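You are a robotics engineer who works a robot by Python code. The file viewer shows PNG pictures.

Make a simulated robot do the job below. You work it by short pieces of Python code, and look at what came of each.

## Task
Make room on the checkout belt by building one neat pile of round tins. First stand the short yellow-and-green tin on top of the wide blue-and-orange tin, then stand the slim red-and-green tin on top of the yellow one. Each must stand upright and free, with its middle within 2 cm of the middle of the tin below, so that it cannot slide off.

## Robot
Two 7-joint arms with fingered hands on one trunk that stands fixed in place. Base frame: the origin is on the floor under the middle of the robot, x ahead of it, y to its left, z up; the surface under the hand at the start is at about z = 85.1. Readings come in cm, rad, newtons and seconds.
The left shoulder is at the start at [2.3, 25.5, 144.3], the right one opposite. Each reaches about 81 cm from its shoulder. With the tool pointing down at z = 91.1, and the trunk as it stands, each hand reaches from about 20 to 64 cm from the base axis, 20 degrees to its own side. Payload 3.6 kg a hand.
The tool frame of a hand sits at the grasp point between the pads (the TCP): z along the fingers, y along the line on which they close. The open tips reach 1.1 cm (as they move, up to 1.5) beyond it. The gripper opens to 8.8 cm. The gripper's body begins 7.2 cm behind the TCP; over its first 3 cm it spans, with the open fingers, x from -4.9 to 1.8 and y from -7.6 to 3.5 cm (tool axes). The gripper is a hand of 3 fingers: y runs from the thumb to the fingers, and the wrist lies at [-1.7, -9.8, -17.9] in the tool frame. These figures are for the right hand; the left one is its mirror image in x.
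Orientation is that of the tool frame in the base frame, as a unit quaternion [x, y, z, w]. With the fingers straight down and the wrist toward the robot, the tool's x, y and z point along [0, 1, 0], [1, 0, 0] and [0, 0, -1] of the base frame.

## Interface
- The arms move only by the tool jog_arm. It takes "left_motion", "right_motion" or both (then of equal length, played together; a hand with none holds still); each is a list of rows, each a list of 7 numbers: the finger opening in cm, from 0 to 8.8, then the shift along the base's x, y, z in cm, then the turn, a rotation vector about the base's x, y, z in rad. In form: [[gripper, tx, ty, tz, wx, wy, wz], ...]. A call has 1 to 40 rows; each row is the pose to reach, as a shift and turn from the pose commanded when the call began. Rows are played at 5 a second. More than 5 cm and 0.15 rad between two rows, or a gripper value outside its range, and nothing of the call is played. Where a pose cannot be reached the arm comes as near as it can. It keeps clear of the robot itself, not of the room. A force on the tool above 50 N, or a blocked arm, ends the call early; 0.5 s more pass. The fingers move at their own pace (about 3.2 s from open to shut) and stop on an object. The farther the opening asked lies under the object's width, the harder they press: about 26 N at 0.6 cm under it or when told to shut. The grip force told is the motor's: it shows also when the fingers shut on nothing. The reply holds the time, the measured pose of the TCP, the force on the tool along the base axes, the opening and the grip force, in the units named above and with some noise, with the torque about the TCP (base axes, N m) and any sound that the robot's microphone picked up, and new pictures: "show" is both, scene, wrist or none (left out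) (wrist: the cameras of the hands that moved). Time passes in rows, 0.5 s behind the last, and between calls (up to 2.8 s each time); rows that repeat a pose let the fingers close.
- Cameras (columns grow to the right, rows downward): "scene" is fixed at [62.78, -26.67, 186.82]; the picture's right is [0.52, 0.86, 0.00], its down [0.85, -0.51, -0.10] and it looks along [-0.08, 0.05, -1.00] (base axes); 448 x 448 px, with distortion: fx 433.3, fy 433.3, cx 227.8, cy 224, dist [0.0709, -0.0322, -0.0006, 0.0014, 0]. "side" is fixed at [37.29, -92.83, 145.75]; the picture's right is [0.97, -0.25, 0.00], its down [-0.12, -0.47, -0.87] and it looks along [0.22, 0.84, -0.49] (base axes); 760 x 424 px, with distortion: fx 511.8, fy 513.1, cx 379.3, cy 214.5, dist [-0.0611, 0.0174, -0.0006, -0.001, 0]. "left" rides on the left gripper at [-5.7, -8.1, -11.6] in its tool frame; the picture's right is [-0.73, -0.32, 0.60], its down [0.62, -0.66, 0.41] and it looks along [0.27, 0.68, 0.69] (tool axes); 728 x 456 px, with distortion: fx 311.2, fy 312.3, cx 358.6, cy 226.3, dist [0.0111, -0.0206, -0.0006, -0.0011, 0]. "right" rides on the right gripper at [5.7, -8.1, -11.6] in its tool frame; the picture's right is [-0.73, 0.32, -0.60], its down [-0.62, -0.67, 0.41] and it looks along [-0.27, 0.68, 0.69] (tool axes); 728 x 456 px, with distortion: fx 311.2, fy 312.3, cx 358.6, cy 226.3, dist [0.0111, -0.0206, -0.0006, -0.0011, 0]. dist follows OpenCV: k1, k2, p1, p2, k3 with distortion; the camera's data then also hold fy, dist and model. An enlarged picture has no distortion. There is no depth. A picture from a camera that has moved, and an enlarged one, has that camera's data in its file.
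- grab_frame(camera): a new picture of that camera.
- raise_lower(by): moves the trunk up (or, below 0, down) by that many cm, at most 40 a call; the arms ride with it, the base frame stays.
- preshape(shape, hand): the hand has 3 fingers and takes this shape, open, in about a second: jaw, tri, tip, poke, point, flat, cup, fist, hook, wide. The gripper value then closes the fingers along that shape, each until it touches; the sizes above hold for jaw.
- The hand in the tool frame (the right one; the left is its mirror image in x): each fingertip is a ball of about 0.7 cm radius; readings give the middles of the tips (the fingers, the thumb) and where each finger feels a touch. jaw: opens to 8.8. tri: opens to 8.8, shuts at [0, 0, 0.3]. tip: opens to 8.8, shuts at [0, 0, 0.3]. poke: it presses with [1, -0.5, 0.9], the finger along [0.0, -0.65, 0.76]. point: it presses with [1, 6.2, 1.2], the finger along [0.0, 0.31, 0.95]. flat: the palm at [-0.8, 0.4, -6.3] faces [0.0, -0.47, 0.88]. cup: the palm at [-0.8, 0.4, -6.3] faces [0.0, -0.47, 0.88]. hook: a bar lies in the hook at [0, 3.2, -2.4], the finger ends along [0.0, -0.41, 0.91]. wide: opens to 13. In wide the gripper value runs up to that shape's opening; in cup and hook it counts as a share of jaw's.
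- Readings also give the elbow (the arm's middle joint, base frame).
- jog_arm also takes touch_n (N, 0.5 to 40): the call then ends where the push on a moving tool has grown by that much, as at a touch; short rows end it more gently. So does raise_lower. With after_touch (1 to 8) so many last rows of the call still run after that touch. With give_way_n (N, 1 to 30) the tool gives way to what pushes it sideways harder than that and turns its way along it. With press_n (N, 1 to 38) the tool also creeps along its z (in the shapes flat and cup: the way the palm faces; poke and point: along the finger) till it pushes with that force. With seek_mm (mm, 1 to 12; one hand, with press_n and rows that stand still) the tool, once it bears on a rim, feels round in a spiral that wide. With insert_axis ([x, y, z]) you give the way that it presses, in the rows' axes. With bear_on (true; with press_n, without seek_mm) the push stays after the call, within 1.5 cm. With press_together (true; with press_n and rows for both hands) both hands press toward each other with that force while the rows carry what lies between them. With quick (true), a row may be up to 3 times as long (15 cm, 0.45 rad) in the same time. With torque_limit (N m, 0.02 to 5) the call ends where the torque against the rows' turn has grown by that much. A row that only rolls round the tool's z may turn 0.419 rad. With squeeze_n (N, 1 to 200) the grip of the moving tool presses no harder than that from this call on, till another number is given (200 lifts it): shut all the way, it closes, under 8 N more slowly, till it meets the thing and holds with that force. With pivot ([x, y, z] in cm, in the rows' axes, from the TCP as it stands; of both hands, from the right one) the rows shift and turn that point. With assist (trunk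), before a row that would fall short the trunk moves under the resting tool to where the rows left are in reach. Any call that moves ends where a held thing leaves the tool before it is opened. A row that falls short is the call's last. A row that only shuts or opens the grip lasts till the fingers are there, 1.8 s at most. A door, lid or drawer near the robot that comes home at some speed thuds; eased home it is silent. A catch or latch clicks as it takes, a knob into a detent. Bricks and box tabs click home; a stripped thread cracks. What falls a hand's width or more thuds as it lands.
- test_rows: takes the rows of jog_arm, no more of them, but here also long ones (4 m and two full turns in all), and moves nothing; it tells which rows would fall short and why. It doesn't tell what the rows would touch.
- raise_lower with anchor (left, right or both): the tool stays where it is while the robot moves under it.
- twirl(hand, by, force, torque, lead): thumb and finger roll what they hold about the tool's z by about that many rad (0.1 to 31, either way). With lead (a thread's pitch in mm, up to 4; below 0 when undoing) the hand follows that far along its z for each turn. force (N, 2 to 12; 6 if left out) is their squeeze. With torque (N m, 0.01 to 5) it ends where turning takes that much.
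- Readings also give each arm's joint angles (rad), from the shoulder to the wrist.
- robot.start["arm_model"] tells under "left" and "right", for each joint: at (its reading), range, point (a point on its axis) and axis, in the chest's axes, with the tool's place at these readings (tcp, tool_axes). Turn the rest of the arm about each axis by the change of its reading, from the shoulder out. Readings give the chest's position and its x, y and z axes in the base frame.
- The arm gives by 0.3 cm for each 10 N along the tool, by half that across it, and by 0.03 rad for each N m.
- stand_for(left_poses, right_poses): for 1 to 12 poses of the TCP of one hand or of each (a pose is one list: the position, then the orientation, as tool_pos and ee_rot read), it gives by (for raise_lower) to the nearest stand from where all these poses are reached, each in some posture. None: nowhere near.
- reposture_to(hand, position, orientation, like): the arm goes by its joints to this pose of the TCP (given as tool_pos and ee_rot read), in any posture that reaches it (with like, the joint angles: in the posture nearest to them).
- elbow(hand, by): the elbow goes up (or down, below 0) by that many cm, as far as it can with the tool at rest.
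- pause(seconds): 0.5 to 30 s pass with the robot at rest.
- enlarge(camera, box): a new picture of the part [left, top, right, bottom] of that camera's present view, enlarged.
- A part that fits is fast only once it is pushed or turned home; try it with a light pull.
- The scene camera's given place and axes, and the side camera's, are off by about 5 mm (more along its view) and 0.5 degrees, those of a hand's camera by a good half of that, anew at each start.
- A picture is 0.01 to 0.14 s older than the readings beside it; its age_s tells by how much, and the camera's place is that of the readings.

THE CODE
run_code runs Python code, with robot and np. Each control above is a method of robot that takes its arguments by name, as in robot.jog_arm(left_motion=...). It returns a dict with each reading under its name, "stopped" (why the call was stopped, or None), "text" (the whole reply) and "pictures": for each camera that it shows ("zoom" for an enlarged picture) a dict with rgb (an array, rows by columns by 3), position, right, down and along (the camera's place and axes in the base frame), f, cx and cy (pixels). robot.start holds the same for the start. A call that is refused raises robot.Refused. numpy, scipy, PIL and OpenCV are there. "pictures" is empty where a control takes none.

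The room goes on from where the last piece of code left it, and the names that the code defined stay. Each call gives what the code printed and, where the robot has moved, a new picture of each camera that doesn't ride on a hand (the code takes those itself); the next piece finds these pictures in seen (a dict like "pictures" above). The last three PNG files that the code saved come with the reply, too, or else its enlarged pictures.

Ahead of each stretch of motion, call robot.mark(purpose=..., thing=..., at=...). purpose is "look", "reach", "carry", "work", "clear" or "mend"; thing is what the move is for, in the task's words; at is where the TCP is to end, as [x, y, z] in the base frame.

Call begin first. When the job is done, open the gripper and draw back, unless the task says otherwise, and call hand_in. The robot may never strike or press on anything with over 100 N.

Request:
begin()

```text
The code runs in /workdir/runs/start0.
time: 0.0
left_tool_pos: [41.3, -2.48, 125.19]
left_ee_rot: [0.707, 0.707, 0.0, -0.001]
left_force: [0.3, -0.1, -0.4]
left_torque: [-0.03, 0.02, -0.03]
left_gripper_width: 8.76
left_finger_force: 0.0
left_shape: jaw
left_fingertips: [[-1.04, 5.13, 0.33], [0.99, 5.09, 0.35], [-0.01, -5.07, 0.09]]
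left_joint angles: [1.262, 0.143, -1.309, 1.93, 0.661, -1.895, 1.494]
left_elbow: [31.96, 27.14, 135.55]
right_tool_pos: [32.17, -36.57, 120.78]
right_ee_rot: [0.706, 0.708, -0.001, -0.001]
right_force: [0.8, 0.8, -0.9]
right_torque: [0.02, 0.01, -0.02]
right_gripper_width: 8.76
right_finger_force: 0.1
right_shape: jaw
right_fingertips: [[0.97, 5.09, 0.28], [-0.96, 5.08, 0.29], [0.03, -5.14, 0.13]]
right_joint angles: [-0.361, 1.012, 0.387, 2.515, 0.838, -1.435, 0.609]
right_elbow: [-1.01, -52.45, 128.69]
trunk travel left (down, up): [-58.5, 17.2]
chest position: [0.56, -0.14, 144.34]
chest axes: [[1.0, 0.0004, -0.0094], [-0.0004, 1.0, 0.0012], [0.0094, -0.0012, 1.0]]
at 0 s; pictures: scene, side
```

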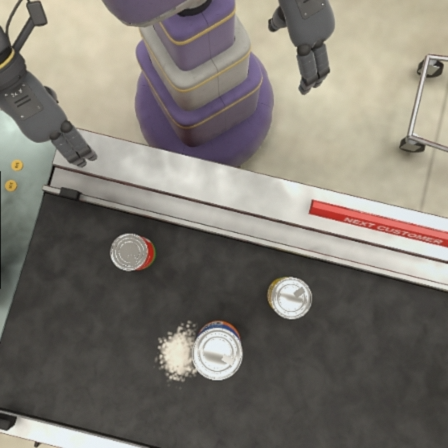

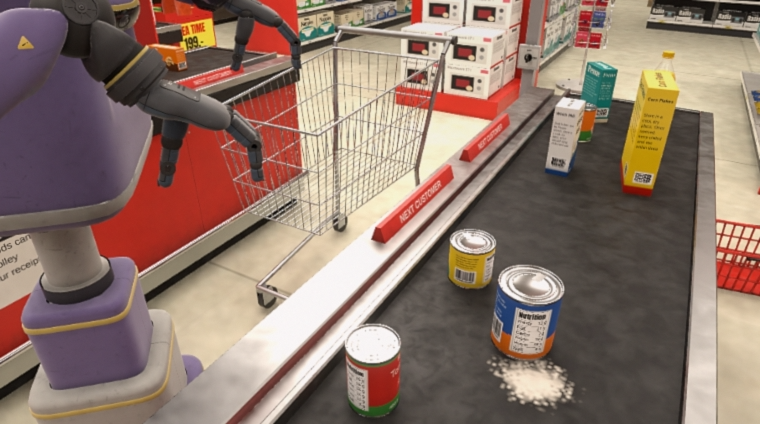

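```python
from PIL import Image
print(robot.start.keys())
print(robot.start["arm_model"])
P=robot.start['pictures']
for k,v in P.items():
    print(k,{a:(b if a!='rgb' else b.shape) for a,b in v.items()})
z1=robot.enlarge(camera='scene',box=[100,220,170,290])['pictures']['zoom']
z2=robot.enlarge(camera='scene',box=[255,262,325,332])['pictures']['zoom']
z3=robot.enlarge(camera='scene',box=[178,312,258,392])['pictures']['zoom']
print({a:(b if a!='rgb' else b.shape) for a,b in z1.items()})
```

```text
dict_keys(['stopped', 'text', 'time', 'left_tool_pos', 'left_ee_rot', 'left_force', 'left_torque', 'left_gripper_width', 'left_finger_force', 'left_shape', 'left_fingertips', 'left_joint angles', 'left_elbow', 'right_tool_pos', 'right_ee_rot', 'right_force', 'right_torque', 'right_gripper_width', 'right_finger_force', 'right_shape', 'right_fingertips', 'right_joint angles', 'right_elbow', 'trunk travel left (down, up)', 'chest position', 'chest axes', 'pictures', 'arm_model'])
{'left': {'at': [1.26257, 0.14347, -1.30847, 1.92981, 0.662, -1.8949, 1.49313], 'range': [[-1.15192, 2.96706], [-0.40143, 2.56563], [-2.56563, 2.56563], [0.03491, 2.51327], [-2.86234, 2.86234], [-2.00713, 2.00713], [-3.00197, 3.00197]], 'point': [[1.72, 18.83, 0.06], [1.72, 25.63, 0.05], [10.55, 26.97, -2.74], [31.77, 27.29, -8.66], [33.32, 18.0, -6.51], [30.67, -0.51, -0.67], [34.03, -0.51, -5.03]], 'axis': [[0.0, -1.0, 0.0012], [0.3015, 0.0011, 0.9535], [-0.9437, -0.1426, 0.2986], [-0.2558, -0.2578, -0.9317], [0.1351, 0.9448, -0.2985], [-0.7902, -0.079, -0.6077], [-0.6097, 0.0005, 0.7926]], 'slides': [False, False, False, False, False, False, False], 'tcp': [40.64, -2.2, -18.46], 'tool_axes': [[-0.0008, 1.0, -0.0013], [1.0, 0.0008, 0.0099], [0.0099, -0.0013, -1.0]]}, 'right': {'at': [-0.36128, 1.01316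, 0.38764, 2.51432, 0.83741, -1.43414, 0.60982], 'range': [[-1.15192, 2.96706], [-0.40143, 2.56563], [-2.56563, 2.56563], [0.03491, 2.51327], [-2.86234, 2.86234], [-2.00713, 2.00713], [-3.00197, 3.00197]], 'point': [[1.72, -18.49, 0.1], [1.72, -25.29, 0.11], [-0.02, -33.24, -4.52], [-1.23, -52.37, -15.39], [7.45, -49.04, -12.74], [21.66, -37.88, -5.19], [25.01, -37.88, -9.55]], 'axis': [[0.0, -1.0, 0.0012], [-0.9361, 0.0004, 0.3517], [-0.1861, -0.8491, -0.4944], [-0.0775, -0.4889, 0.8689], [0.7256, 0.57, 0.3855], [0.456, -0.8179, 0.3509], [0.6093, -0.0005, -0.7929]], 'slides': [False, False, False, False, False, False, False], 'tcp': [31.61, -36.22, -23.0], 'tool_axes': [[-0.0023, 1.0, -0.0024], [1.0, 0.0024, 0.0094], [0.0094, -0.0024, -1.0]]}}
scene {'position': array([ 62.78, -26.67, 186.82]), 'right': array([0.5155, 0.8569, 0.    ]), 'down': array([ 0.853 , -0.5132, -0.0952]), 'along': array([-0.0816,  0.0491, -0.9955]), 'f': 433.3, 'cx': 227.8, 'cy': 224.0, 'fy': 433.3, 'dist': array([ 0.0709, -0.0322, -0.0006,  0.0014,  0.    ]), 'model': 'radial', 'age_s': 0.094, 'rgb': (448, 448, 3)}
right {'position': array([ 24.12, -30.88, 132.45]), 'right': array([ 0.3204, -0.7344,  0.5983]), 'down': array([-0.6632, -0.6249, -0.4118]), 'along': array([ 0.6764, -0.2648, -0.6874]), 'f': 311.2, 'cx': 358.6, 'cy': 226.3, 'fy': 312.3, 'dist': array([ 0.0111, -0.0206, -0.0006, -0.0011,  0.    ]), 'model': 'radial', 'age_s': 0.121, 'rgb': (456, 728, 3)}
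left {'position': array([ 33.23,  -8.19, 137.06]), 'right': array([-0.3184, -0.7349, -0.5988]), 'down': array([-0.6653,  0.6232, -0.4111]), 'along': array([ 0.6752,  0.2675, -0.6874]), 'f': 311.2, 'cx': 358.6, 'cy': 226.3, 'fy': 312.3, 'dist': array([ 0.0111, -0.0206, -0.0006, -0.0011,  0.    ]), 'model': 'radial', 'age_s': 0.105, 'rgb': (456, 728, 3)}
side {'position': array([ 37.29, -92.83, 145.75]), 'right': array([ 0.967 , -0.2548,  0.    ]), 'down': array([-0.1239, -0.4702, -0.8738]), 'along': array([ 0.2227,  0.845 , -0.4863]), 'f': 511.8, 'cx': 379.3, 'cy': 214.5, 'fy': 513.1, 'dist': array([-0.0611,  0.0174, -0.0006, -0.001 ,  0.    ]), 'model': 'radial', 'age_s': 0.114, 'rgb': (424, 760, 3)}
{'position': array([ 62.78, -26.67, 186.82]), 'right': array([0.5155, 0.8569, 0.    ]), 'down': array([ 0.853 , -0.5132, -0.0952]), 'along': array([-0.0816,  0.0491, -0.9955]), 'f': 2778.6, 'cx': 816.8, 'cy': 25.6, 'age_s': 0.094, 'rgb': (448, 448, 3)}
at 0 s; pictures: 002_zoom.png, 003_zoom.png, 004_zoom.png
```

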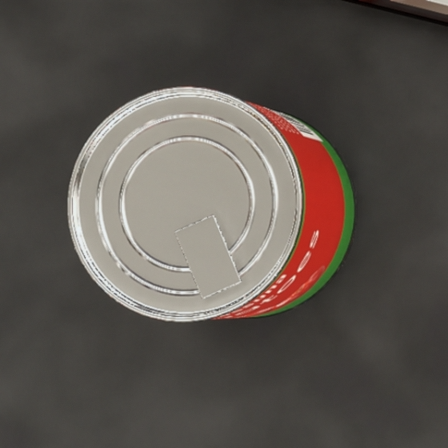

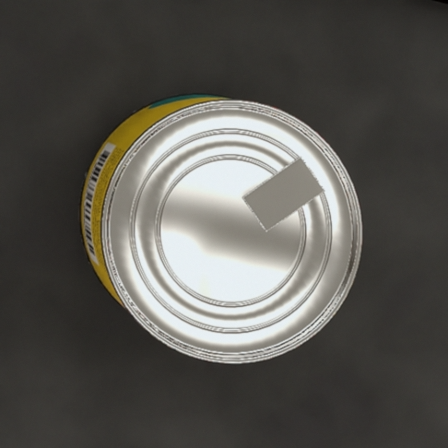

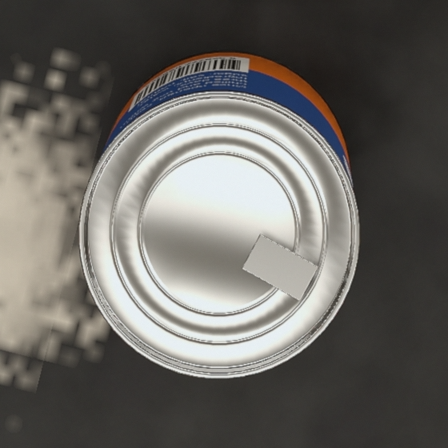

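```python
s1=robot.enlarge(camera='side',box=[315,314,425,424])['pictures']['zoom']
s2=robot.enlarge(camera='side',box=[432,220,512,300])['pictures']['zoom']
s3=robot.enlarge(camera='side',box=[470,255,585,370])['pictures']['zoom']
for z in (z1,z2,z3,s1,s2,s3): print({a:(b if a!='rgb' else b.shape) for a,b in z.items()})
```

```text
{'position': array([ 62.78, -26.67, 186.82]), 'right': array([0.5155, 0.8569, 0.    ]), 'down': array([ 0.853 , -0.5132, -0.0952]), 'along': array([-0.0816,  0.0491, -0.9955]), 'f': 2778.6, 'cx': 816.8, 'cy': 25.6, 'age_s': 0.094, 'rgb': (448, 448, 3)}
{'position': array([ 62.78, -26.67, 186.82]), 'right': array([0.5155, 0.8569, 0.    ]), 'down': array([ 0.853 , -0.5132, -0.0952]), 'along': array([-0.0816,  0.0491, -0.9955]), 'f': 2785.0, 'cx': -173.9, 'cy': -243.1, 'age_s': 0.094, 'rgb': (448, 448, 3)}
{'position': array([ 62.78, -26.67, 186.82]), 'right': array([0.5155, 0.8569, 0.    ]), 'down': array([ 0.853 , -0.5132, -0.0952]), 'along': array([-0.0816,  0.0491, -0.9955]), 'f': 2435.1, 'cx': 279.0, 'cy': -490.4, 'age_s': 0.094, 'rgb': (448, 448, 3)}
{'position': array([ 37.29, -92.83, 145.75]), 'right': array([ 0.967 , -0.2548,  0.    ]), 'down': array([-0.1239, -0.4702, -0.8738]), 'along': array([ 0.2227,  0.845 , -0.4863]), 'f': 1928.6, 'cx': 415.0, 'cy': -375.1, 'age_s': 0.114, 'rgb': (422, 760, 3)}
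{'position': array([ 37.29, -92.83, 145.75]), 'right': array([ 0.967 , -0.2548,  0.    ]), 'down': array([-0.1239, -0.4702, -0.8738]), 'along': array([ 0.2227,  0.845 , -0.4863]), 'f': 2682.4, 'cx': -108.6, 'cy': -28.8, 'age_s': 0.114, 'rgb': (422, 760, 3)}
{'position': array([ 37.29, -92.83, 145.75]), 'right': array([ 0.967 , -0.2548,  0.    ]), 'down': array([-0.1239, -0.4702, -0.8738]), 'along': array([ 0.2227,  0.845 , -0.4863]), 'f': 1840.1, 'cx': -159.6, 'cy': -145.7, 'age_s': 0.114, 'rgb': (422, 760, 3)}
at 0 s; pictures: 005_zoom.png, 006_zoom.png, 007_zoom.png
```

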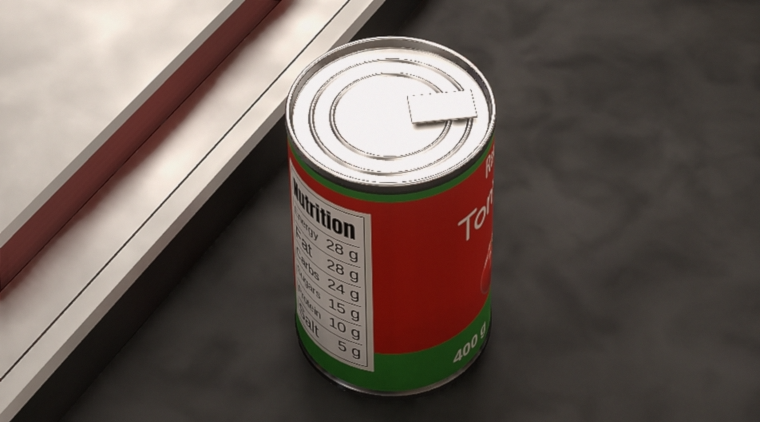

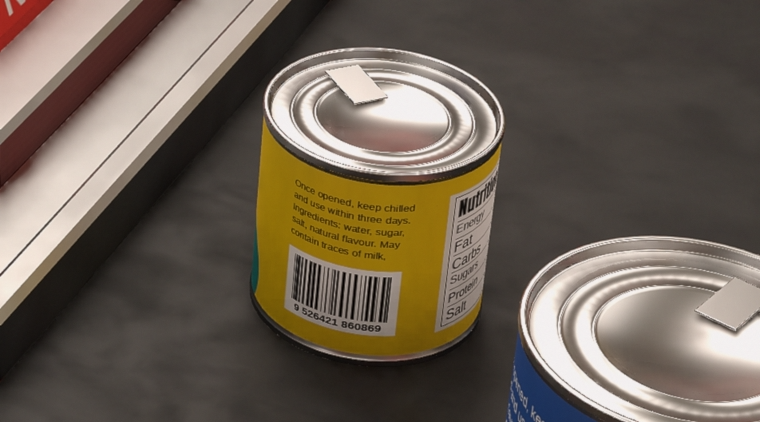

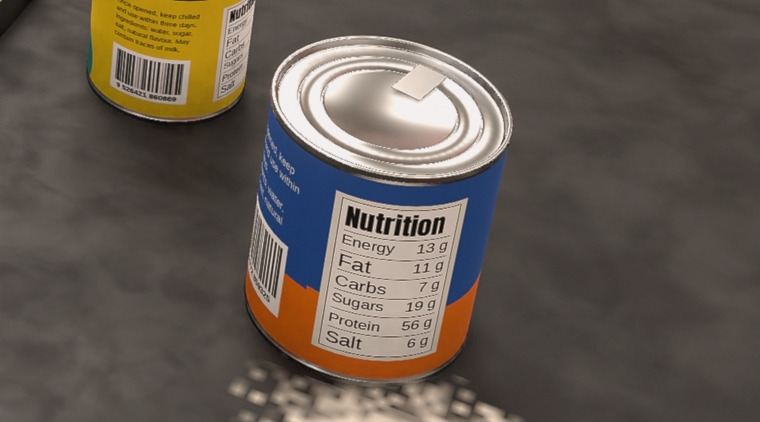

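```python
Image.fromarray(P['left']['rgb']).save('l.png');Image.fromarray(P['right']['rgb']).save('r.png')
```

```text
at 0 s; pictures: l.png, r.png
```

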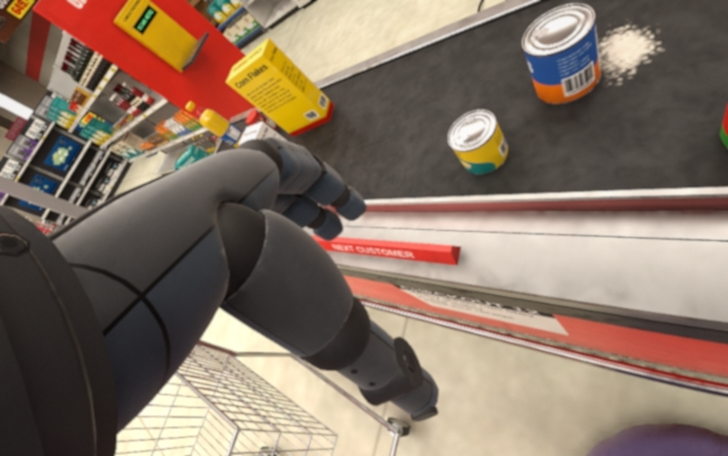

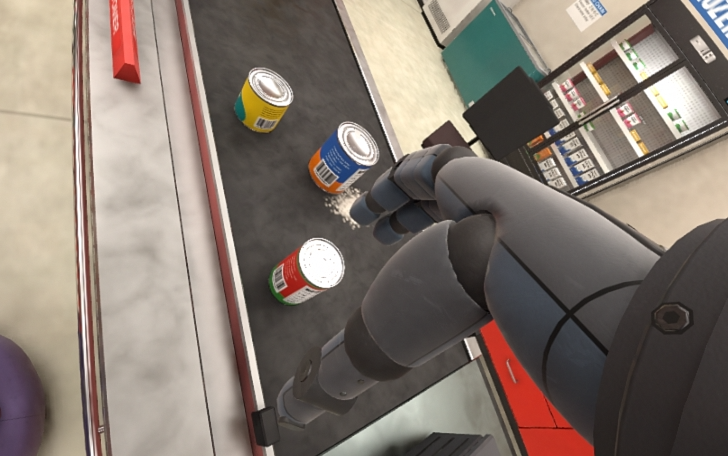

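```python
r1=robot.enlarge(camera='right',box=[255,225,360,315])['pictures']['zoom']
r2=robot.enlarge(camera='right',box=[215,55,315,145])['pictures']['zoom']
r3=robot.enlarge(camera='right',box=[295,112,395,202])['pictures']['zoom']
```

```text
at 0 s; pictures: 008_zoom.png, 009_zoom.png, 010_zoom.png
```

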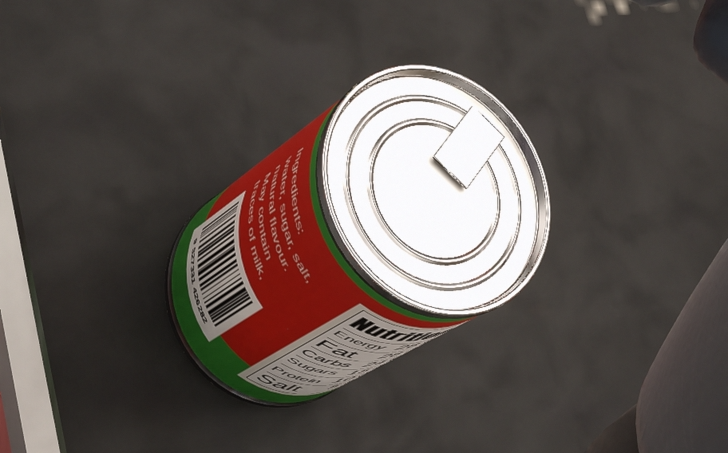

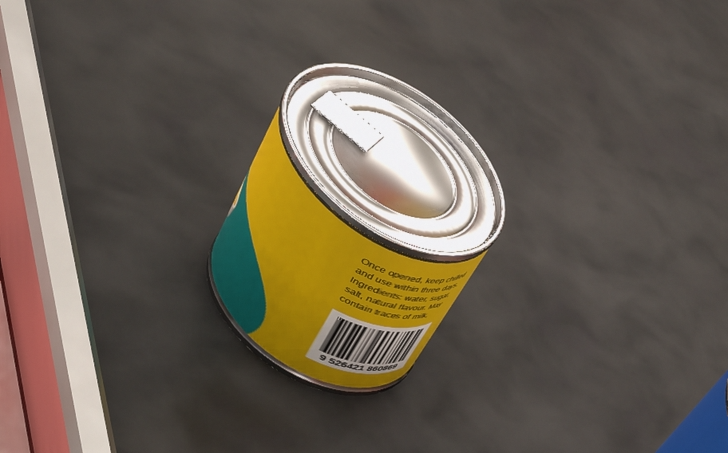

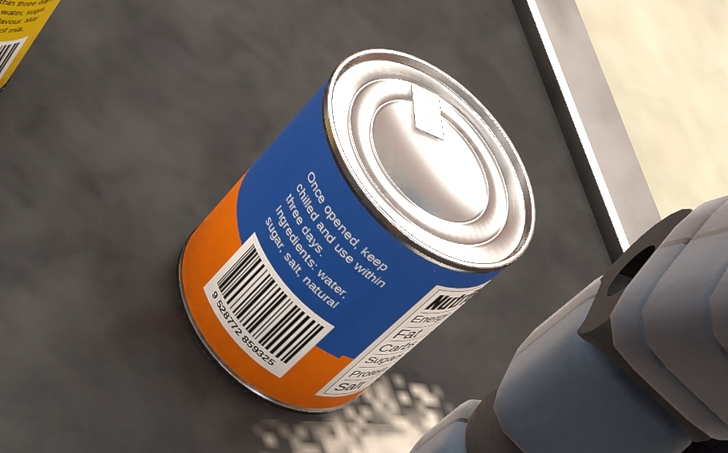

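```python
l2=robot.enlarge(camera='left',box=[430,98,530,188])['pictures']['zoom']
l3=robot.enlarge(camera='left',box=[500,0,620,112])['pictures']['zoom']
```

```text
at 0 s; pictures: 011_zoom.png, 012_zoom.png
```

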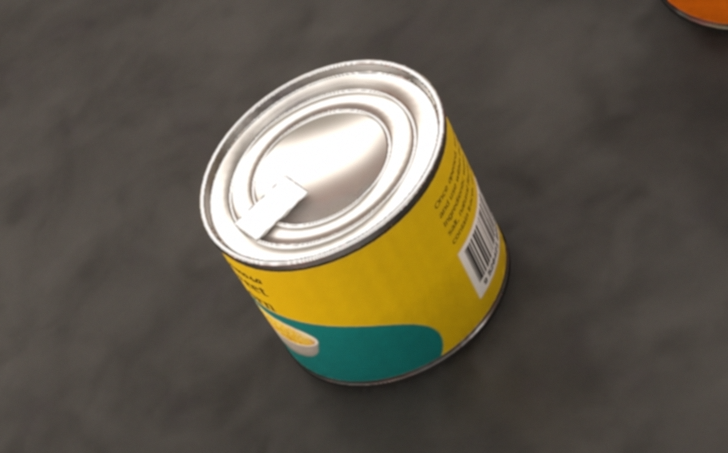

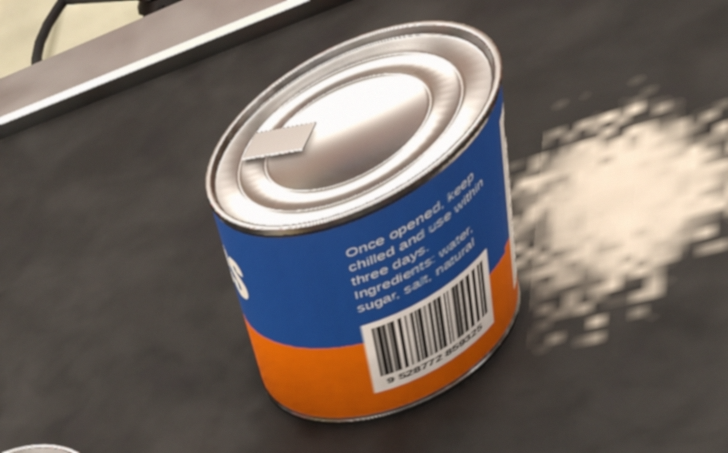

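```python
import cv2
from scipy.optimize import least_squares
from scipy.spatial.transform import Rotation as R
def proj(c,X,d=None):
    M=np.array([c['right'],c['down'],c['along']]);p=np.array(c['position'],float)
    if d is not None:
        M=M@R.from_rotvec(d[3:]).as_matrix().T;p=p+d[:3]
    q=(np.atleast_2d(X)-p)@M.T
    x=q[:,0]/q[:,2];y=q[:,1]/q[:,2]
    if 'dist' in c:
        k1,k2,p1,p2,k3=c['dist'];r2=x*x+y*y;s=1+k1*r2+k2*r2**2
        x,y=x*s+2*p1*x*y+p2*(r2+2*x*x),y*s+p1*(r2+2*y*y)+2*p2*x*y
    return np.c_[c['f']*x+c['cx'],c.get('fy',c['f'])*y+c['cy']]
th=np.linspace(0,2*np.pi,721)
def circ(x,y,z,r): return np.c_[x+r*np.cos(th),y+r*np.sin(th),np.full_like(th,z)]
def sd(poly,pts):
    a=poly[:-1];b=poly[1:];out=[]
    for p in np.array(pts,float):
        e=b-a;t=np.clip(((p-a)*e).sum(1)/(e*e).sum(1),0,1);dd=np.linalg.norm(a+t[:,None]*e-p,axis=1);i=dd.argmin()
        out.append(dd[i]*np.sign(e[i,0]*(p-a[i])[1]-e[i,1]*(p-a[i])[0]))
    return np.array(out)
obs=[
('scene',z1,0,'t',[(67.5,205),(186,86.5),(303.5,204),(186,321.5),(102,121),(269,121),(102,287)]),
('scene',z1,0,'b',[(355,210),(328,280),(335,148)]),
('scene',z2,1,'t',[(101,231),(232,99),(363,231),(232,363.5),(325,138),(325,324)]),
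('scene',z2,1,'b',[(82,218),(190,94)]),
('scene',z3,2,'t',[(79,235),(219,92),(359,235),(219,378),(120,336),(318,336)]),
('scene',z3,2,'b',[(222,52),(310,88),(140,85)]),
('side',s1,0,'t',[(286,111),(390,36.5),(496,111),(392,185)]),
('side',s1,0,'b',[(393,398),(330,380),(455,379)]),
('side',s2,1,'t',[(264,102),(370,47),(505,124),(398,177)]),
('side',s2,1,'b',[(378,364),(290,342),(450,347)]),
('side',s3,2,'t',[(271,90),(365,36),(513,125),(418,180)]),
('side',s3,2,'b',[(372,386),(280,351),(440,370)]),
('right',r1,0,'t',[(415,65),(551,210),(455,316),(321,172)]),
('right',r1,0,'b',[(166,290),(200,368),(275,407)]),
('right',r2,1,'t',[(333,63),(506,212),(455,258),(282,108)]),
('right',r2,1,'b',[(208,265),(270,360),(360,394)]),
('right',r3,2,'t',[(378,48),(536,212),(484,268),(327,100)]),
('right',r3,2,'b',[(178,268),(230,375),(310,414)]),
('left',l2,1,'t',[(370,59),(445,122),(275,266),(200,202)]),
('left',l2,1,'b',[(360,387),(450,358),(510,265)]),
('left',l3,2,'t',[(435,21),(502,70),(275,231),(206,182)]),
('left',l3,2,'b',[(335,423),(450,388),(521,300)]),
]
cams=['scene','side','right','left'];sig={'scene':(0.5,0.009),'side':(0.5,0.009),'right':(0.3,0.005),'left':(0.3,0.005)}
def res(v):
    T=v[:12].reshape(3,4);zb=v[12];D=v[13:].reshape(4,6);o=[]
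    for cn,c,i,w,pts in obs:
        x,y,r,h=T[i]
        o+=list(sd(proj(c,circ(x,y,zb+(h if w=='t' else 0),r),D[cams.index(cn)]),pts)/(1.5 if w=='t' else 2.5))
    for j,cn in enumerate(cams): o+=list(D[j,:3]/sig[cn][0])+list(D[j,3:]/sig[cn][1])
    return np.array(o)
def ray(c,u,v):
    d=np.array(c['along'])+(u-c['cx'])/c['f']*np.array(c['right'])+(v-c['cy'])/c.get('fy',c['f'])*np.array(c['down']);return d
def hit(c,u,v,z):
    d=ray(c,u,v);return c['position']+d*(z-c['position'][2])/d[2]
v0=np.r_[hit(z1,186,204,95)[:2],3.7,11,hit(z2,232,231,93)[:2],4.2,8,hit(z3,219,235,97)[:2],5,12,85,np.zeros(24)]
s=least_squares(res,v0,x_scale=np.r_[np.ones(13),np.tile([1,1,1,.01,.01,.01],4)])
np.set_printoptions(precision=3,suppress=True)
print(s.x[:12].reshape(3,4),s.x[12]);print(s.x[13:].reshape(4,6));print(np.sqrt((s.fun**2).mean()),np.abs(s.fun).max())
print(np.sqrt(np.diag(np.linalg.inv(s.jac.T@s.jac)))[:13])
fit=s.x.copy()
```

```text
[[ 49.782 -42.428   3.805  10.72 ]
 [ 75.551 -18.334   4.319   8.127]
 [ 76.762 -37.195   5.047  11.547]] 85.4698510203145
[[ 0.     0.145 -0.216  0.002 -0.     0.   ]
 [-0.157 -0.147 -0.182 -0.005  0.001 -0.004]
 [ 0.201 -0.162  0.2    0.001  0.002  0.   ]
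 [-0.145  0.163 -0.056  0.005  0.003 -0.   ]]
0.4696819894248354 1.4164696382110722
[0.241 0.224 0.026 0.114 0.35  0.25  0.03  0.074 0.345 0.241 0.033 0.098
 0.445]
at 0 s; pictures: none, as the robot has not moved
```

```python
h1=robot.enlarge(camera='side',box=[60,10,340,200])['pictures']['zoom']
im=h1['rgb'].copy()
st=robot.start
Rt=R.from_quat(st['right_ee_rot']).as_matrix();pt=np.array(st['right_tool_pos'])
D=fit[13:].reshape(4,6)
for y in range(-10,9,2):
    p=proj(h1,pt+np.array([[0,y,-14],[0,y,2]])@Rt.T,D[1]).astype(int);cv2.line(im,tuple(map(int,p[0])),tuple(map(int,p[1])),(0,255,0) if y==0 else (0,140,255),1)
for z in range(-14,3,2):
    p=proj(h1,pt+np.array([[0,-10,z],[0,8,z]])@Rt.T,D[1]).astype(int);cv2.line(im,tuple(map(int,p[0])),tuple(map(int,p[1])),(0,255,0) if z==0 else (0,140,255),1)
Image.fromarray(im).resize((1520,844)).save('h.png')
Image.fromarray(h1['rgb']).save('h0.png')
h2=robot.enlarge(camera='scene',box=[0,0,200,200])['pictures']['zoom']
Image.fromarray(h2['rgb']).resize((896,896)).save('h2.png')
```

```text
at 0 s; pictures: h.png, h0.png, h2.png
```

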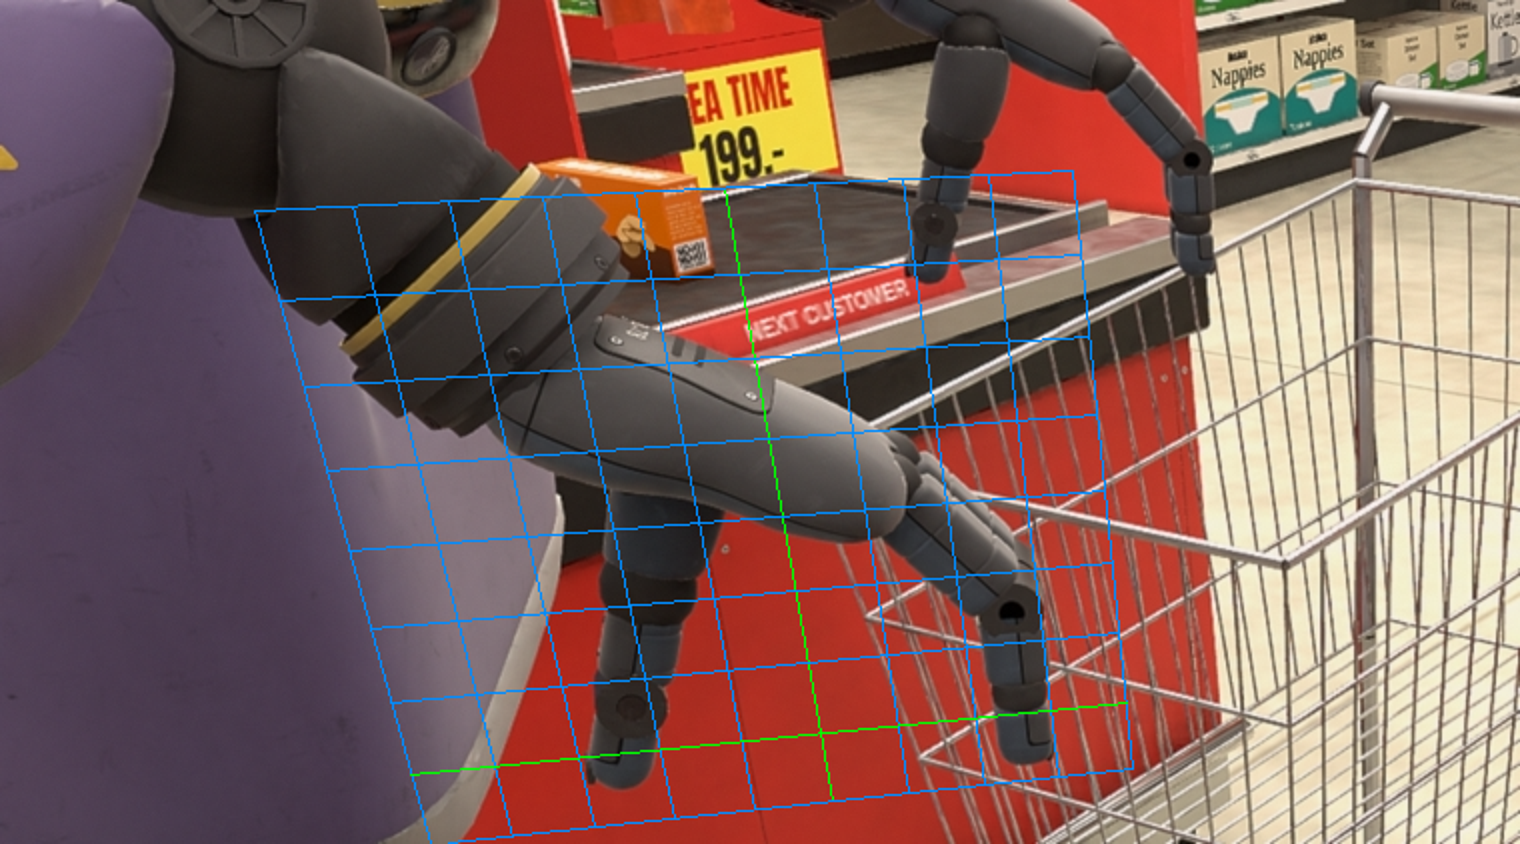

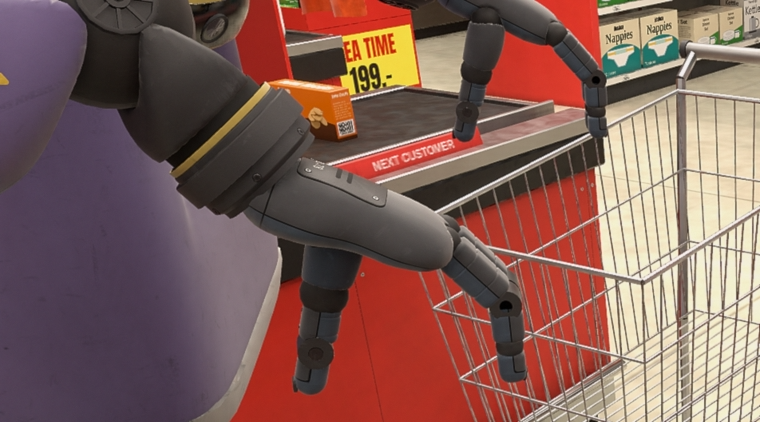

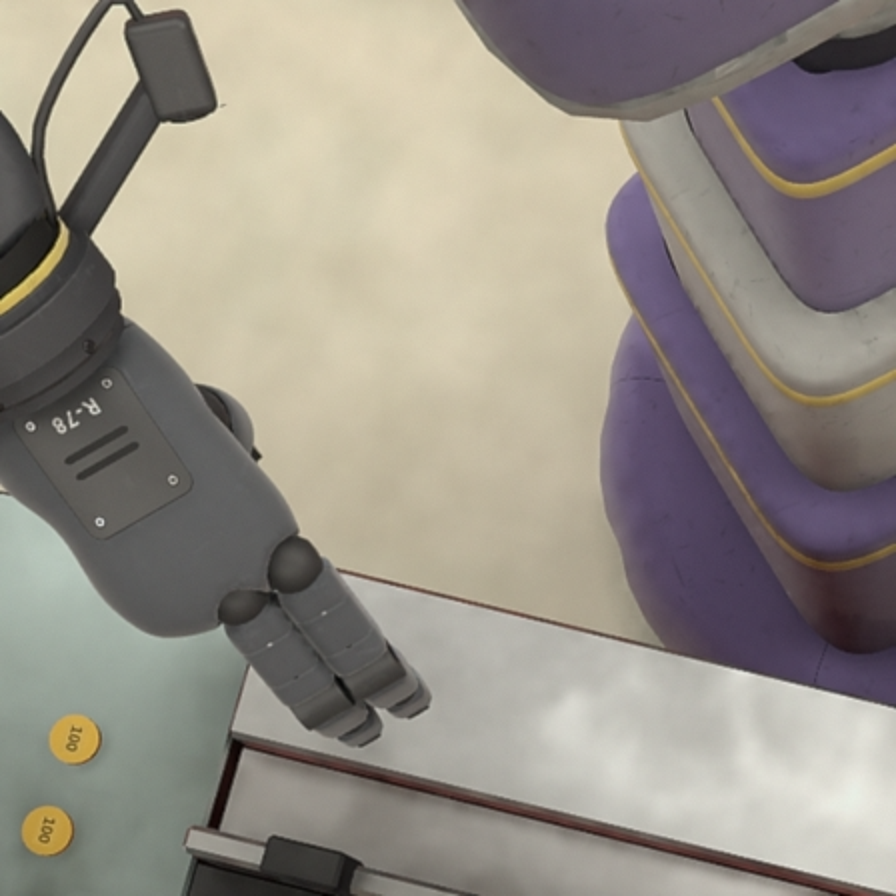

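```python
def Rtool(az,pitch):
    a,p=np.radians([az,pitch])
    z=np.array([np.cos(a)*np.cos(p),np.sin(a)*np.cos(p),-np.sin(p)]);y=np.array([np.sin(a),-np.cos(a),0]);x=np.cross(y,z)
    return R.from_matrix(np.c_[x,y,z])
def pose(p,r): return [float(v) for v in list(p)+list(r.as_quat())]
RED,YEL,BLU=fit[:12].reshape(3,4);zb=85.3
for pitch in (15,22,30,40):
  for azy,azb in ((35,22),(28,28),(25,15)):
    ps=[pose([*YEL[:2],zb+5.3],Rtool(azy,pitch)),pose([*BLU[:2],zb+11.55+5.3],Rtool(azb,pitch)),pose([*RED[:2],zb+7],Rtool(30,pitch)),pose([*BLU[:2],zb+11.55+8.1+7],Rtool(azb,pitch))]
    r=robot.stand_for(right_poses=ps);print(pitch,azy,azb,r['text'])
# rail corner / divider triangulation
def und(c,u,v):
    if 'dist' not in c: return ray(c,u,v)
    K=np.array([[c['f'],0,c['cx']],[0,c['fy'],c['cy']],[0,0,1]]);x,y=cv2.undistortPoints(np.array([[[u,v]]],float),K,np.array(c['dist']))[0,0]
    return c['along']+x*c['right']+y*c['down']
def tri(L):
    A=np.zeros((3,3));b=np.zeros(3)
    for c,u,v in L:
        d=und(c,u,v);d/=np.linalg.norm(d);M=np.eye(3)-np.outer(d,d);A+=M;b+=M@c['position']
    return np.linalg.solve(A,b)
print('divider top near end',tri([(P['side'],376,226),(P['scene'],312,207),(P['right'],126,63),(P['left'],452,253)]))
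def plane(c,a,b):
    n=np.cross(und(c,*a),und(c,*b));n/=np.linalg.norm(n);return n,n@c['position']
n1,d1=plane(P['scene'],(82,195),(448,283));n2,d2=plane(P['left'],(370,202),(725,191))
for x in (30,45,60): print('rail',x,np.linalg.solve(np.array([n1[1:],n2[1:]]),[d1-n1[0]*x,d2-n2[0]*x]))
```

```text
15 35 22 by: -40.0
15 28 28 by: -40.0
15 25 15 by: -40.0
22 35 22 by: -40.0
22 28 28 by: -40.0
22 25 15 by: -40.0
30 35 22 by: -40.0
30 28 28 by: -40.0
30 25 15 by: -40.0
40 35 22 by: -40.0
40 28 28 by: -40.0
40 25 15 by: -40.0
divider top near end [60.443 -3.121 90.666]
rail 30 [-48.872  89.008]
rail 45 [-33.672  89.145]
rail 60 [-18.472  89.282]
at 0 s; pictures: scene, side
```

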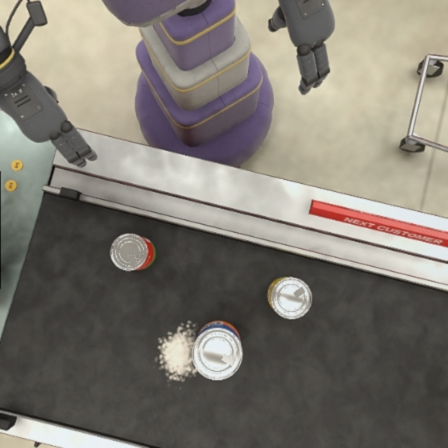

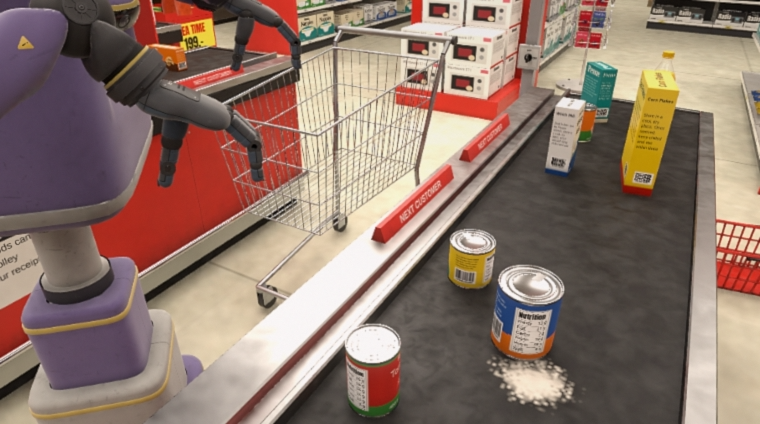

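```python
AM=robot.start['arm_model']['right']
at=np.array(AM['at']);rng=np.array(AM['range']);JP=np.array(AM['point']);JA=np.array(AM['axis']);JA/=np.linalg.norm(JA,axis=1)[:,None]
T0=np.array(AM['tcp']);A0=np.array(AM['tool_axes']).T
CA=np.array(st['chest axes']).T;CP=np.array(st['chest position'])
def fk(q,dz=0):
    Rm=np.eye(3);t=np.zeros(3);pts=[]
    for i in range(7):
        pts.append(Rm@JP[i]+t)
        r=R.from_rotvec(JA[i]*(q[i]-at[i])).as_matrix()
        t=Rm@(JP[i]-r@JP[i])+t;Rm=Rm@r
    o=CP+[0,0,dz]
    return CA@(Rm@T0+t)+o,CA@Rm@A0,np.array(pts)@CA.T+o
print(fk(st['right_joint angles']))
def ik(p,r,q0,dz,w=0.05):
    Rm=r.as_matrix()
    def f(q):
        a,b,_=fk(q,dz);return np.r_[a-p,20*R.from_matrix(b@Rm.T).as_rotvec(),w*(q-q0)]
    s=least_squares(f,np.clip(q0,rng[:,0]+1e-3,rng[:,1]-1e-3),bounds=(rng[:,0],rng[:,1]));return s.x,np.linalg.norm(s.fun[:6])
for dz in (-24,-27,-30,-33):
    for nm,p,az in (('Y',[*YEL[:2],90.6],35),('YB',[*BLU[:2],102.2],22),('R',[*RED[:2],92.8],25),('RB',[*BLU[:2],112.4],22)):
        q,e=ik(np.array(p),Rtool(az,30),np.array([.8,.4,.3,1.,0,-.4,0.]),dz)
        print(dz,nm,q,round(e,3),fk(q,dz)[2][3],fk(q,dz)[2][5])
for p,az in (([*YEL[:2],90.6],35),([*BLU[:2],102.2],22),([*RED[:2],92.8],25),([*BLU[:2],112.4],22)):
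    print(robot.stand_for(right_poses=[pose(p,Rtool(az,30))])['text'])
```

```text
(array([ 31.935, -36.278, 120.978]), array([[-0.004,  1.   , -0.001],
       [ 1.   ,  0.004, -0.   ],
       [-0.   , -0.001, -1.   ]]), array([[  2.288, -18.629, 144.402],
       [  2.291, -25.429, 144.403],
       [  0.509, -33.369, 139.771],
       [ -0.801, -52.473, 128.867],
       [  7.901, -49.141, 131.444],
       [ 22.172, -37.986, 138.888],
       [ 25.476, -37.973, 134.493]]))
-24 Y [ 1.098 -0.38   1.259  0.617 -0.5   -0.161  0.486] 0.001 [ 29.314 -16.411 107.338] [ 56.55  -19.691  98.094]
-24 YB [ 1.084 -0.097  0.69   0.821 -0.508 -0.571  1.086] 0.001 [ 30.858 -24.253 107.565] [ 57.944 -34.245 109.696]
-24 R [ 0.279 -0.243  0.763  1.973  0.271 -1.009  0.57 ] 0.0 [ 12.581 -19.865  91.326] [ 30.836 -40.464 100.295]
-24 RB [ 1.19  -0.072  0.547  0.922 -0.478 -0.816  1.134] 0.0 [ 32.146 -24.684 110.893] [ 57.944 -34.245 119.896]
-27 Y [ 1.015 -0.396  0.914  0.762 -0.562 -0.321  0.839] 0.001 [ 28.339 -15.52  103.064] [ 56.551 -19.692  98.095]
-27 YB [ 1.106 -0.095  0.642  0.871 -0.493 -0.652  1.098] 0.0 [ 31.159 -24.2   105.261] [ 57.944 -34.245 109.696]
-27 R [ 0.331 -0.246  0.765  2.036  0.223 -1.106  0.591] 0.0 [ 14.073 -19.79   88.912] [ 30.836 -40.464 100.295]
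-27 RB [ 1.238 -0.057  0.511  0.917 -0.475 -0.872  1.152] 0.0 [ 32.584 -25.073 109.372] [ 57.944 -34.245 119.896]
-30 Y [ 0.989 -0.399  0.761  0.864 -0.543 -0.44   0.936] 0.001 [ 28.011 -15.136  99.747] [ 56.551 -19.692  98.095]
-30 YB [ 1.136 -0.088  0.6    0.903 -0.485 -0.725  1.112] 0.0 [ 31.54  -24.313 103.199] [ 57.944 -34.245 109.696]
-30 R [ 0.391 -0.243  0.764  2.09   0.176 -1.202  0.607] 0.0 [ 15.745 -19.874  86.646] [ 30.836 -40.464 100.295]
-30 RB [ 1.292 -0.039  0.477  0.897 -0.472 -0.92   1.171] 0.0 [ 32.988 -25.552 108.08 ] [ 57.944 -34.245 119.896]
-33 Y [ 0.987 -0.399  0.667  0.939 -0.529 -0.541  0.986] 0.001 [ 28.019 -14.954  96.89 ] [ 56.551 -19.692  98.095]
-33 YB [ 1.173 -0.077  0.562  0.919 -0.48  -0.791  1.128] 0.0 [ 31.968 -24.556 101.364] [ 57.944 -34.245 109.696]
-33 R [ 0.457 -0.236  0.761  2.135  0.128 -1.297  0.618] 0.0 [ 17.584 -20.09   84.571] [ 30.836 -40.465 100.295]
-33 RB [ 1.354 -0.018  0.441  0.86  -0.468 -0.96   1.193] 0.0 [ 33.319 -26.112 107.033] [ 57.944 -34.245 119.896]
by: -40.0
by: -40.0
by: -10.0
by: -40.0
at 0 s; pictures: scene, side
```

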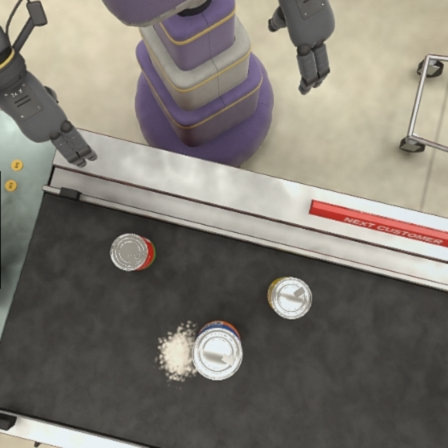

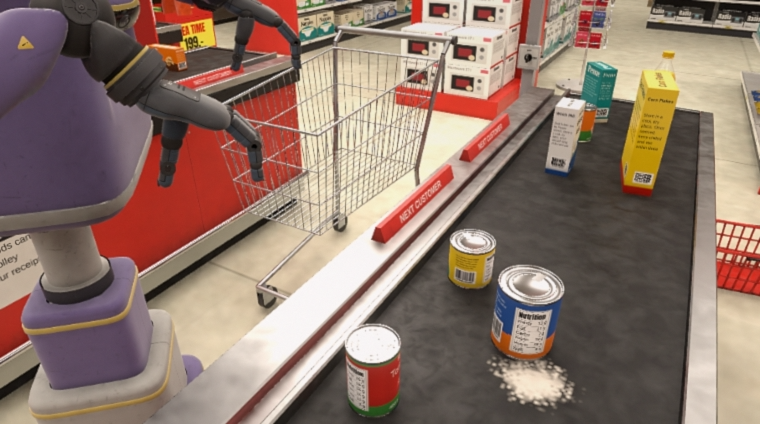

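```python
for z in (112.4,90.6):
  for x in (60,64,68,70,72,74,76,78,80,84,90,96):
    print(z,x,robot.stand_for(right_poses=[pose([x,-25.5,z],Rtool(30,30))])['text'])
r0=R.from_quat(st['right_ee_rot']);p0=np.array(st['right_tool_pos'])
for p,az in (([*YEL[:2],90.6],35),([*BLU[:2],102.2],22),([*RED[:2],92.8],25),([*BLU[:2],112.4],22)):
    print(robot.test_rows(right_motion=[[8.8,*map(float,np.array(p)-p0),*map(float,(Rtool(az,30)*r0.inv()).as_rotvec())]])['text'])
```

```text
112.4 60 by: 0.0
112.4 64 by: -10.0
112.4 68 by: -10.0
112.4 70 by: -20.0
112.4 72 by: -20.0
112.4 74 by: -30.0
112.4 76 by: -40.0
112.4 78 by: -40.0
112.4 80 by: -40.0
112.4 84 by: -40.0
112.4 90 by: None
112.4 96 by: None
90.6 60 by: -20.0
90.6 64 by: -20.0
90.6 68 by: -30.0
90.6 70 by: -30.0
90.6 72 by: -30.0
90.6 74 by: -40.0
90.6 76 by: -40.0
90.6 78 by: -40.0
90.6 80 by: -50.0
90.6 84 by: -50.0
90.6 90 by: -50.0
90.6 96 by: None
right hand would fall short: row 1 (row 1: the arm is stretched; short by 11.0 cm and 0.262 rad; the last pose is in reach with the trunk moved by -25.0 cm; with assist the robot looks for a place from which the rows are in reach)
right fingertips at the last pose, as now bent (base frame): [[79.0, -21.9, 91.5], [78.2, -22.5, 89.7], [72.6, -13.9, 90.7]]
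right hand would fall short: row 1 (row 1: the arm is stretched; short by 5.9 cm and 0.192 rad; the last pose is in reach with the trunk moved by -20.0 cm; with assist the robot looks for a place from which the rows are in reach)
right fingertips at the last pose, as now bent (base frame): [[79.3, -41.5, 103.1], [78.3, -41.8, 101.3], [74.8, -32.3, 102.3]]
every row is in reach
right fingertips at the last pose, as now bent (base frame): [[52.5, -46.6, 93.7], [51.6, -47.0, 91.9], [47.6, -37.6, 92.9]]
right hand would fall short: row 1 (row 1: the arm is stretched; short by 0.9 cm and 0.035 rad; the last pose is in reach with the trunk moved by -15.0 cm; with assist the robot looks for a place from which the rows are in reach)
right fingertips at the last pose, as now bent (base frame): [[79.3, -41.5, 113.3], [78.3, -41.8, 111.5], [74.8, -32.3, 112.5]]
at 0 s; pictures: scene, side
```

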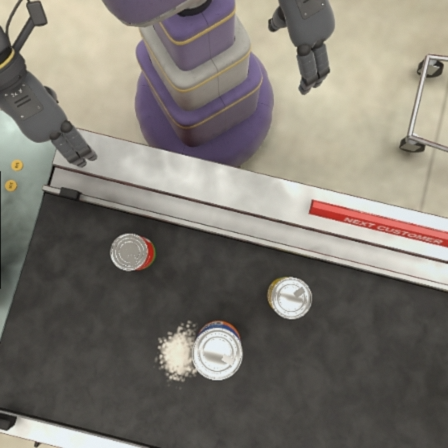

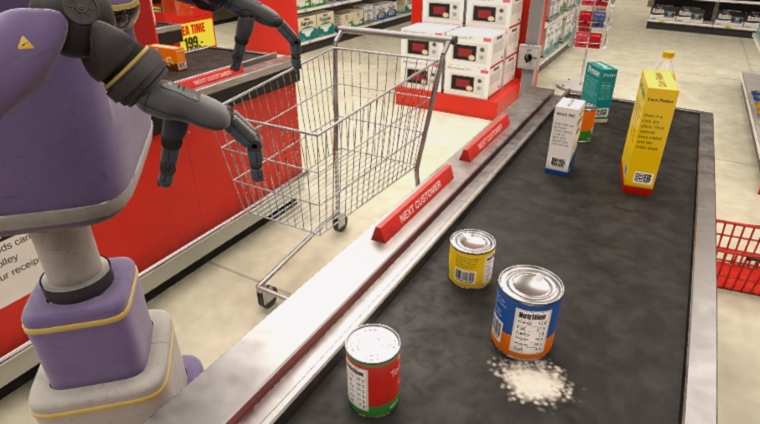

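```python
for nm,a,b in (('ttip',(312,381),(296,402)),('tIP',(316,352),(324,378)),('tMCP',(325,296),(368,345)),('tmeta',(333,255),(432,285)),('ftip1',(512,368),(388,230))):
    X=tri([(h1,*a),(P['right'],*b)]);print(nm,Rt.T@(X-pt))
from scipy.interpolate import CubicSpline
from scipy.spatial.transform import Slerp
cmd={'p':p0.copy(),'r':r0,'g':8.8}
def sm(s): return s*s*(3-2*s)
def bez(C,s):
    C=[np.array(c,float) for c in C]
    while len(C)>1: C=[(1-s)*a+s*b for a,b in zip(C[:-1],C[1:])]
    return C[0]
def path(ctrl,r1,g1,n,rspan=(0,1),gspan=(0,1),ease=sm):
    C=[cmd['p']]+list(ctrl);u=np.linspace(0,1,201);X=np.array([bez(C,s) for s in u]);L=np.r_[0,np.cumsum(np.linalg.norm(np.diff(X,axis=0),axis=1))]+1e-9*u
    rv=(r1*cmd['r'].inv()).as_rotvec();out=[]
    for i in range(1,n+1):
        s=ease(i/n);p=bez(C,np.interp(s*L[-1],L,u))
        a=np.clip((s-rspan[0])/(rspan[1]-rspan[0]),0,1);b=np.clip((s-gspan[0])/(gspan[1]-gspan[0]),0,1)
        out.append((cmd['g']+(g1-cmd['g'])*b,p,R.from_rotvec(a*rv)*cmd['r']))
    return out
def rows(W): return [[float(g),*map(float,p-cmd['p']),*map(float,(r*cmd['r'].inv()).as_rotvec())] for g,p,r in W]
def steps(W):
    Q=[(0,cmd['p'],cmd['r'])]+W
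    return max(np.linalg.norm(b[1]-a[1]) for a,b in zip(Q[:-1],Q[1:])),max((b[2]*a[2].inv()).magnitude() for a,b in zip(Q[:-1],Q[1:]))
def show(r):
    print('\n'.join(l for l in r['text'].split('\n') if not l.startswith('left_')));print('stopped',r['stopped'])
def go(W,**k):
    global last
    r=robot.jog_arm(right_motion=rows(W),**k);last=r
    if r['stopped'] is None: cmd.update(g=W[-1][0],p=W[-1][1].copy(),r=W[-1][2])
    else: cmd.update(p=np.array(r['right_tool_pos']),r=R.from_quat(r['right_ee_rot']))
    show(r);return r
def hd(az): return np.array([np.cos(np.radians(az)),np.sin(np.radians(az)),0])
PITCH=28;AZY=30
GY=np.array([*YEL[:2],90.4])-0.2*hd(AZY)
PRE=GY-9*hd(AZY)+[0,0,7]
W=path([PRE+[0,0,27]],Rtool(AZY,PITCH),8.8,25)
print(steps(W));print(robot.test_rows(right_motion=rows(W))['text'])
q=np.array(st['right_joint angles'])
for g,p,r in W[::2]:
    q,e=ik(p,r,q,0);J=fk(q)[2];print(p,q,round(e,2),J[3],J[5],p+r.apply([5.7,-8.1,-11.6]))
```

```text
ttip [ 0.517 -5.21  -0.093]
tIP [ 0.613 -4.629 -1.664]
tMCP [ 1.088 -3.911 -4.374]
tmeta [ 1.153 -2.897 -6.566]
ftip1 [-0.591  5.018 -0.043]
(np.float64(2.28598445293106), 0.08823770661645457)
every row is in reach
right fingertips at the last pose, as now bent (base frame): [[70.6, -26.8, 125.3], [69.8, -27.3, 123.5], [65.0, -18.3, 124.5]]
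[ 32.335 -36.506 120.797] [-0.353  1.013  0.377  2.497  0.837 -1.424  0.607] 0.0 [ -0.661 -52.471 128.836] [ 22.549 -38.252 138.69 ] [ 24.246 -30.847 132.424]
[ 33.577 -36.028 120.924] [-0.29   1.011  0.319  2.474  0.818 -1.414  0.656] 0.0 [  0.311 -52.354 128.483] [ 23.377 -38.052 138.555] [ 25.443 -30.499 132.582]
[ 35.853 -35.152 121.156] [-0.174  0.984  0.216  2.433  0.777 -1.407  0.731] 0.0 [  2.073 -51.756 127.398] [ 24.884 -37.626 138.261] [ 27.622 -29.861 132.857]
[ 38.944 -33.961 121.472] [-0.034  0.913  0.104  2.374  0.707 -1.407  0.813] 0.0 [  4.411 -50.316 125.47 ] [ 26.926 -36.915 137.777] [ 30.557 -28.986 133.201]
[ 42.634 -32.541 121.85 ] [ 0.094  0.809  0.009  2.299  0.61  -1.402  0.898] 0.0 [  7.071 -48.025 123.215] [ 29.376 -35.859 137.088] [ 34.027 -27.924 133.566]
[ 46.705 -30.973 122.266] [ 0.201  0.686 -0.063  2.211  0.491 -1.377  0.988] 0.0 [  9.812 -45.052 121.15 ] [ 32.128 -34.422 136.217] [ 37.819 -26.722 133.911]
[ 50.938 -29.343 122.699] [ 0.288  0.556 -0.114  2.107  0.357 -1.329  1.086] 0.0 [ 12.46  -41.605 119.558] [ 35.084 -32.622 135.224] [ 41.729 -25.425 134.209]
[ 55.118 -27.734 123.126] [ 0.361  0.426 -0.146  1.99   0.218 -1.26   1.19 ] 0.0 [ 14.909 -37.931 118.58 ] [ 38.134 -30.545 134.201] [ 45.567 -24.089 134.446]
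[ 59.025 -26.229 123.525] [ 0.427  0.304 -0.16   1.863  0.082 -1.178  1.3  ] 0.0 [ 17.103 -34.329 118.255] [ 41.135 -28.346 133.244] [ 49.143 -22.782 134.621]
[ 62.443 -24.913 123.875] [ 0.487  0.198 -0.16   1.735 -0.044 -1.092  1.411] 0.0 [ 18.997 -31.112 118.5  ] [ 43.896 -26.232 132.435] [ 52.269 -21.589 134.742]
[ 65.154 -23.869 124.152] [ 0.539  0.115 -0.15   1.618 -0.152 -1.016  1.514] 0.0 [ 20.518 -28.57  119.1  ] [ 46.187 -24.44  131.829] [ 54.751 -20.608 134.82 ]
[ 66.939 -23.182 124.334] [ 0.578  0.061 -0.138  1.532 -0.229 -0.962  1.591] 0.0 [ 21.546 -26.922 119.718] [ 47.748 -23.209 131.453] [ 56.389 -19.945 134.864]
[ 67.583 -22.934 124.4  ] [ 0.592  0.042 -0.133  1.499 -0.259 -0.942  1.621] 0.0 [ 21.924 -26.334 119.989] [ 48.32  -22.757 131.322] [ 56.981 -19.702 134.879]
at 0 s; pictures: scene, side
```

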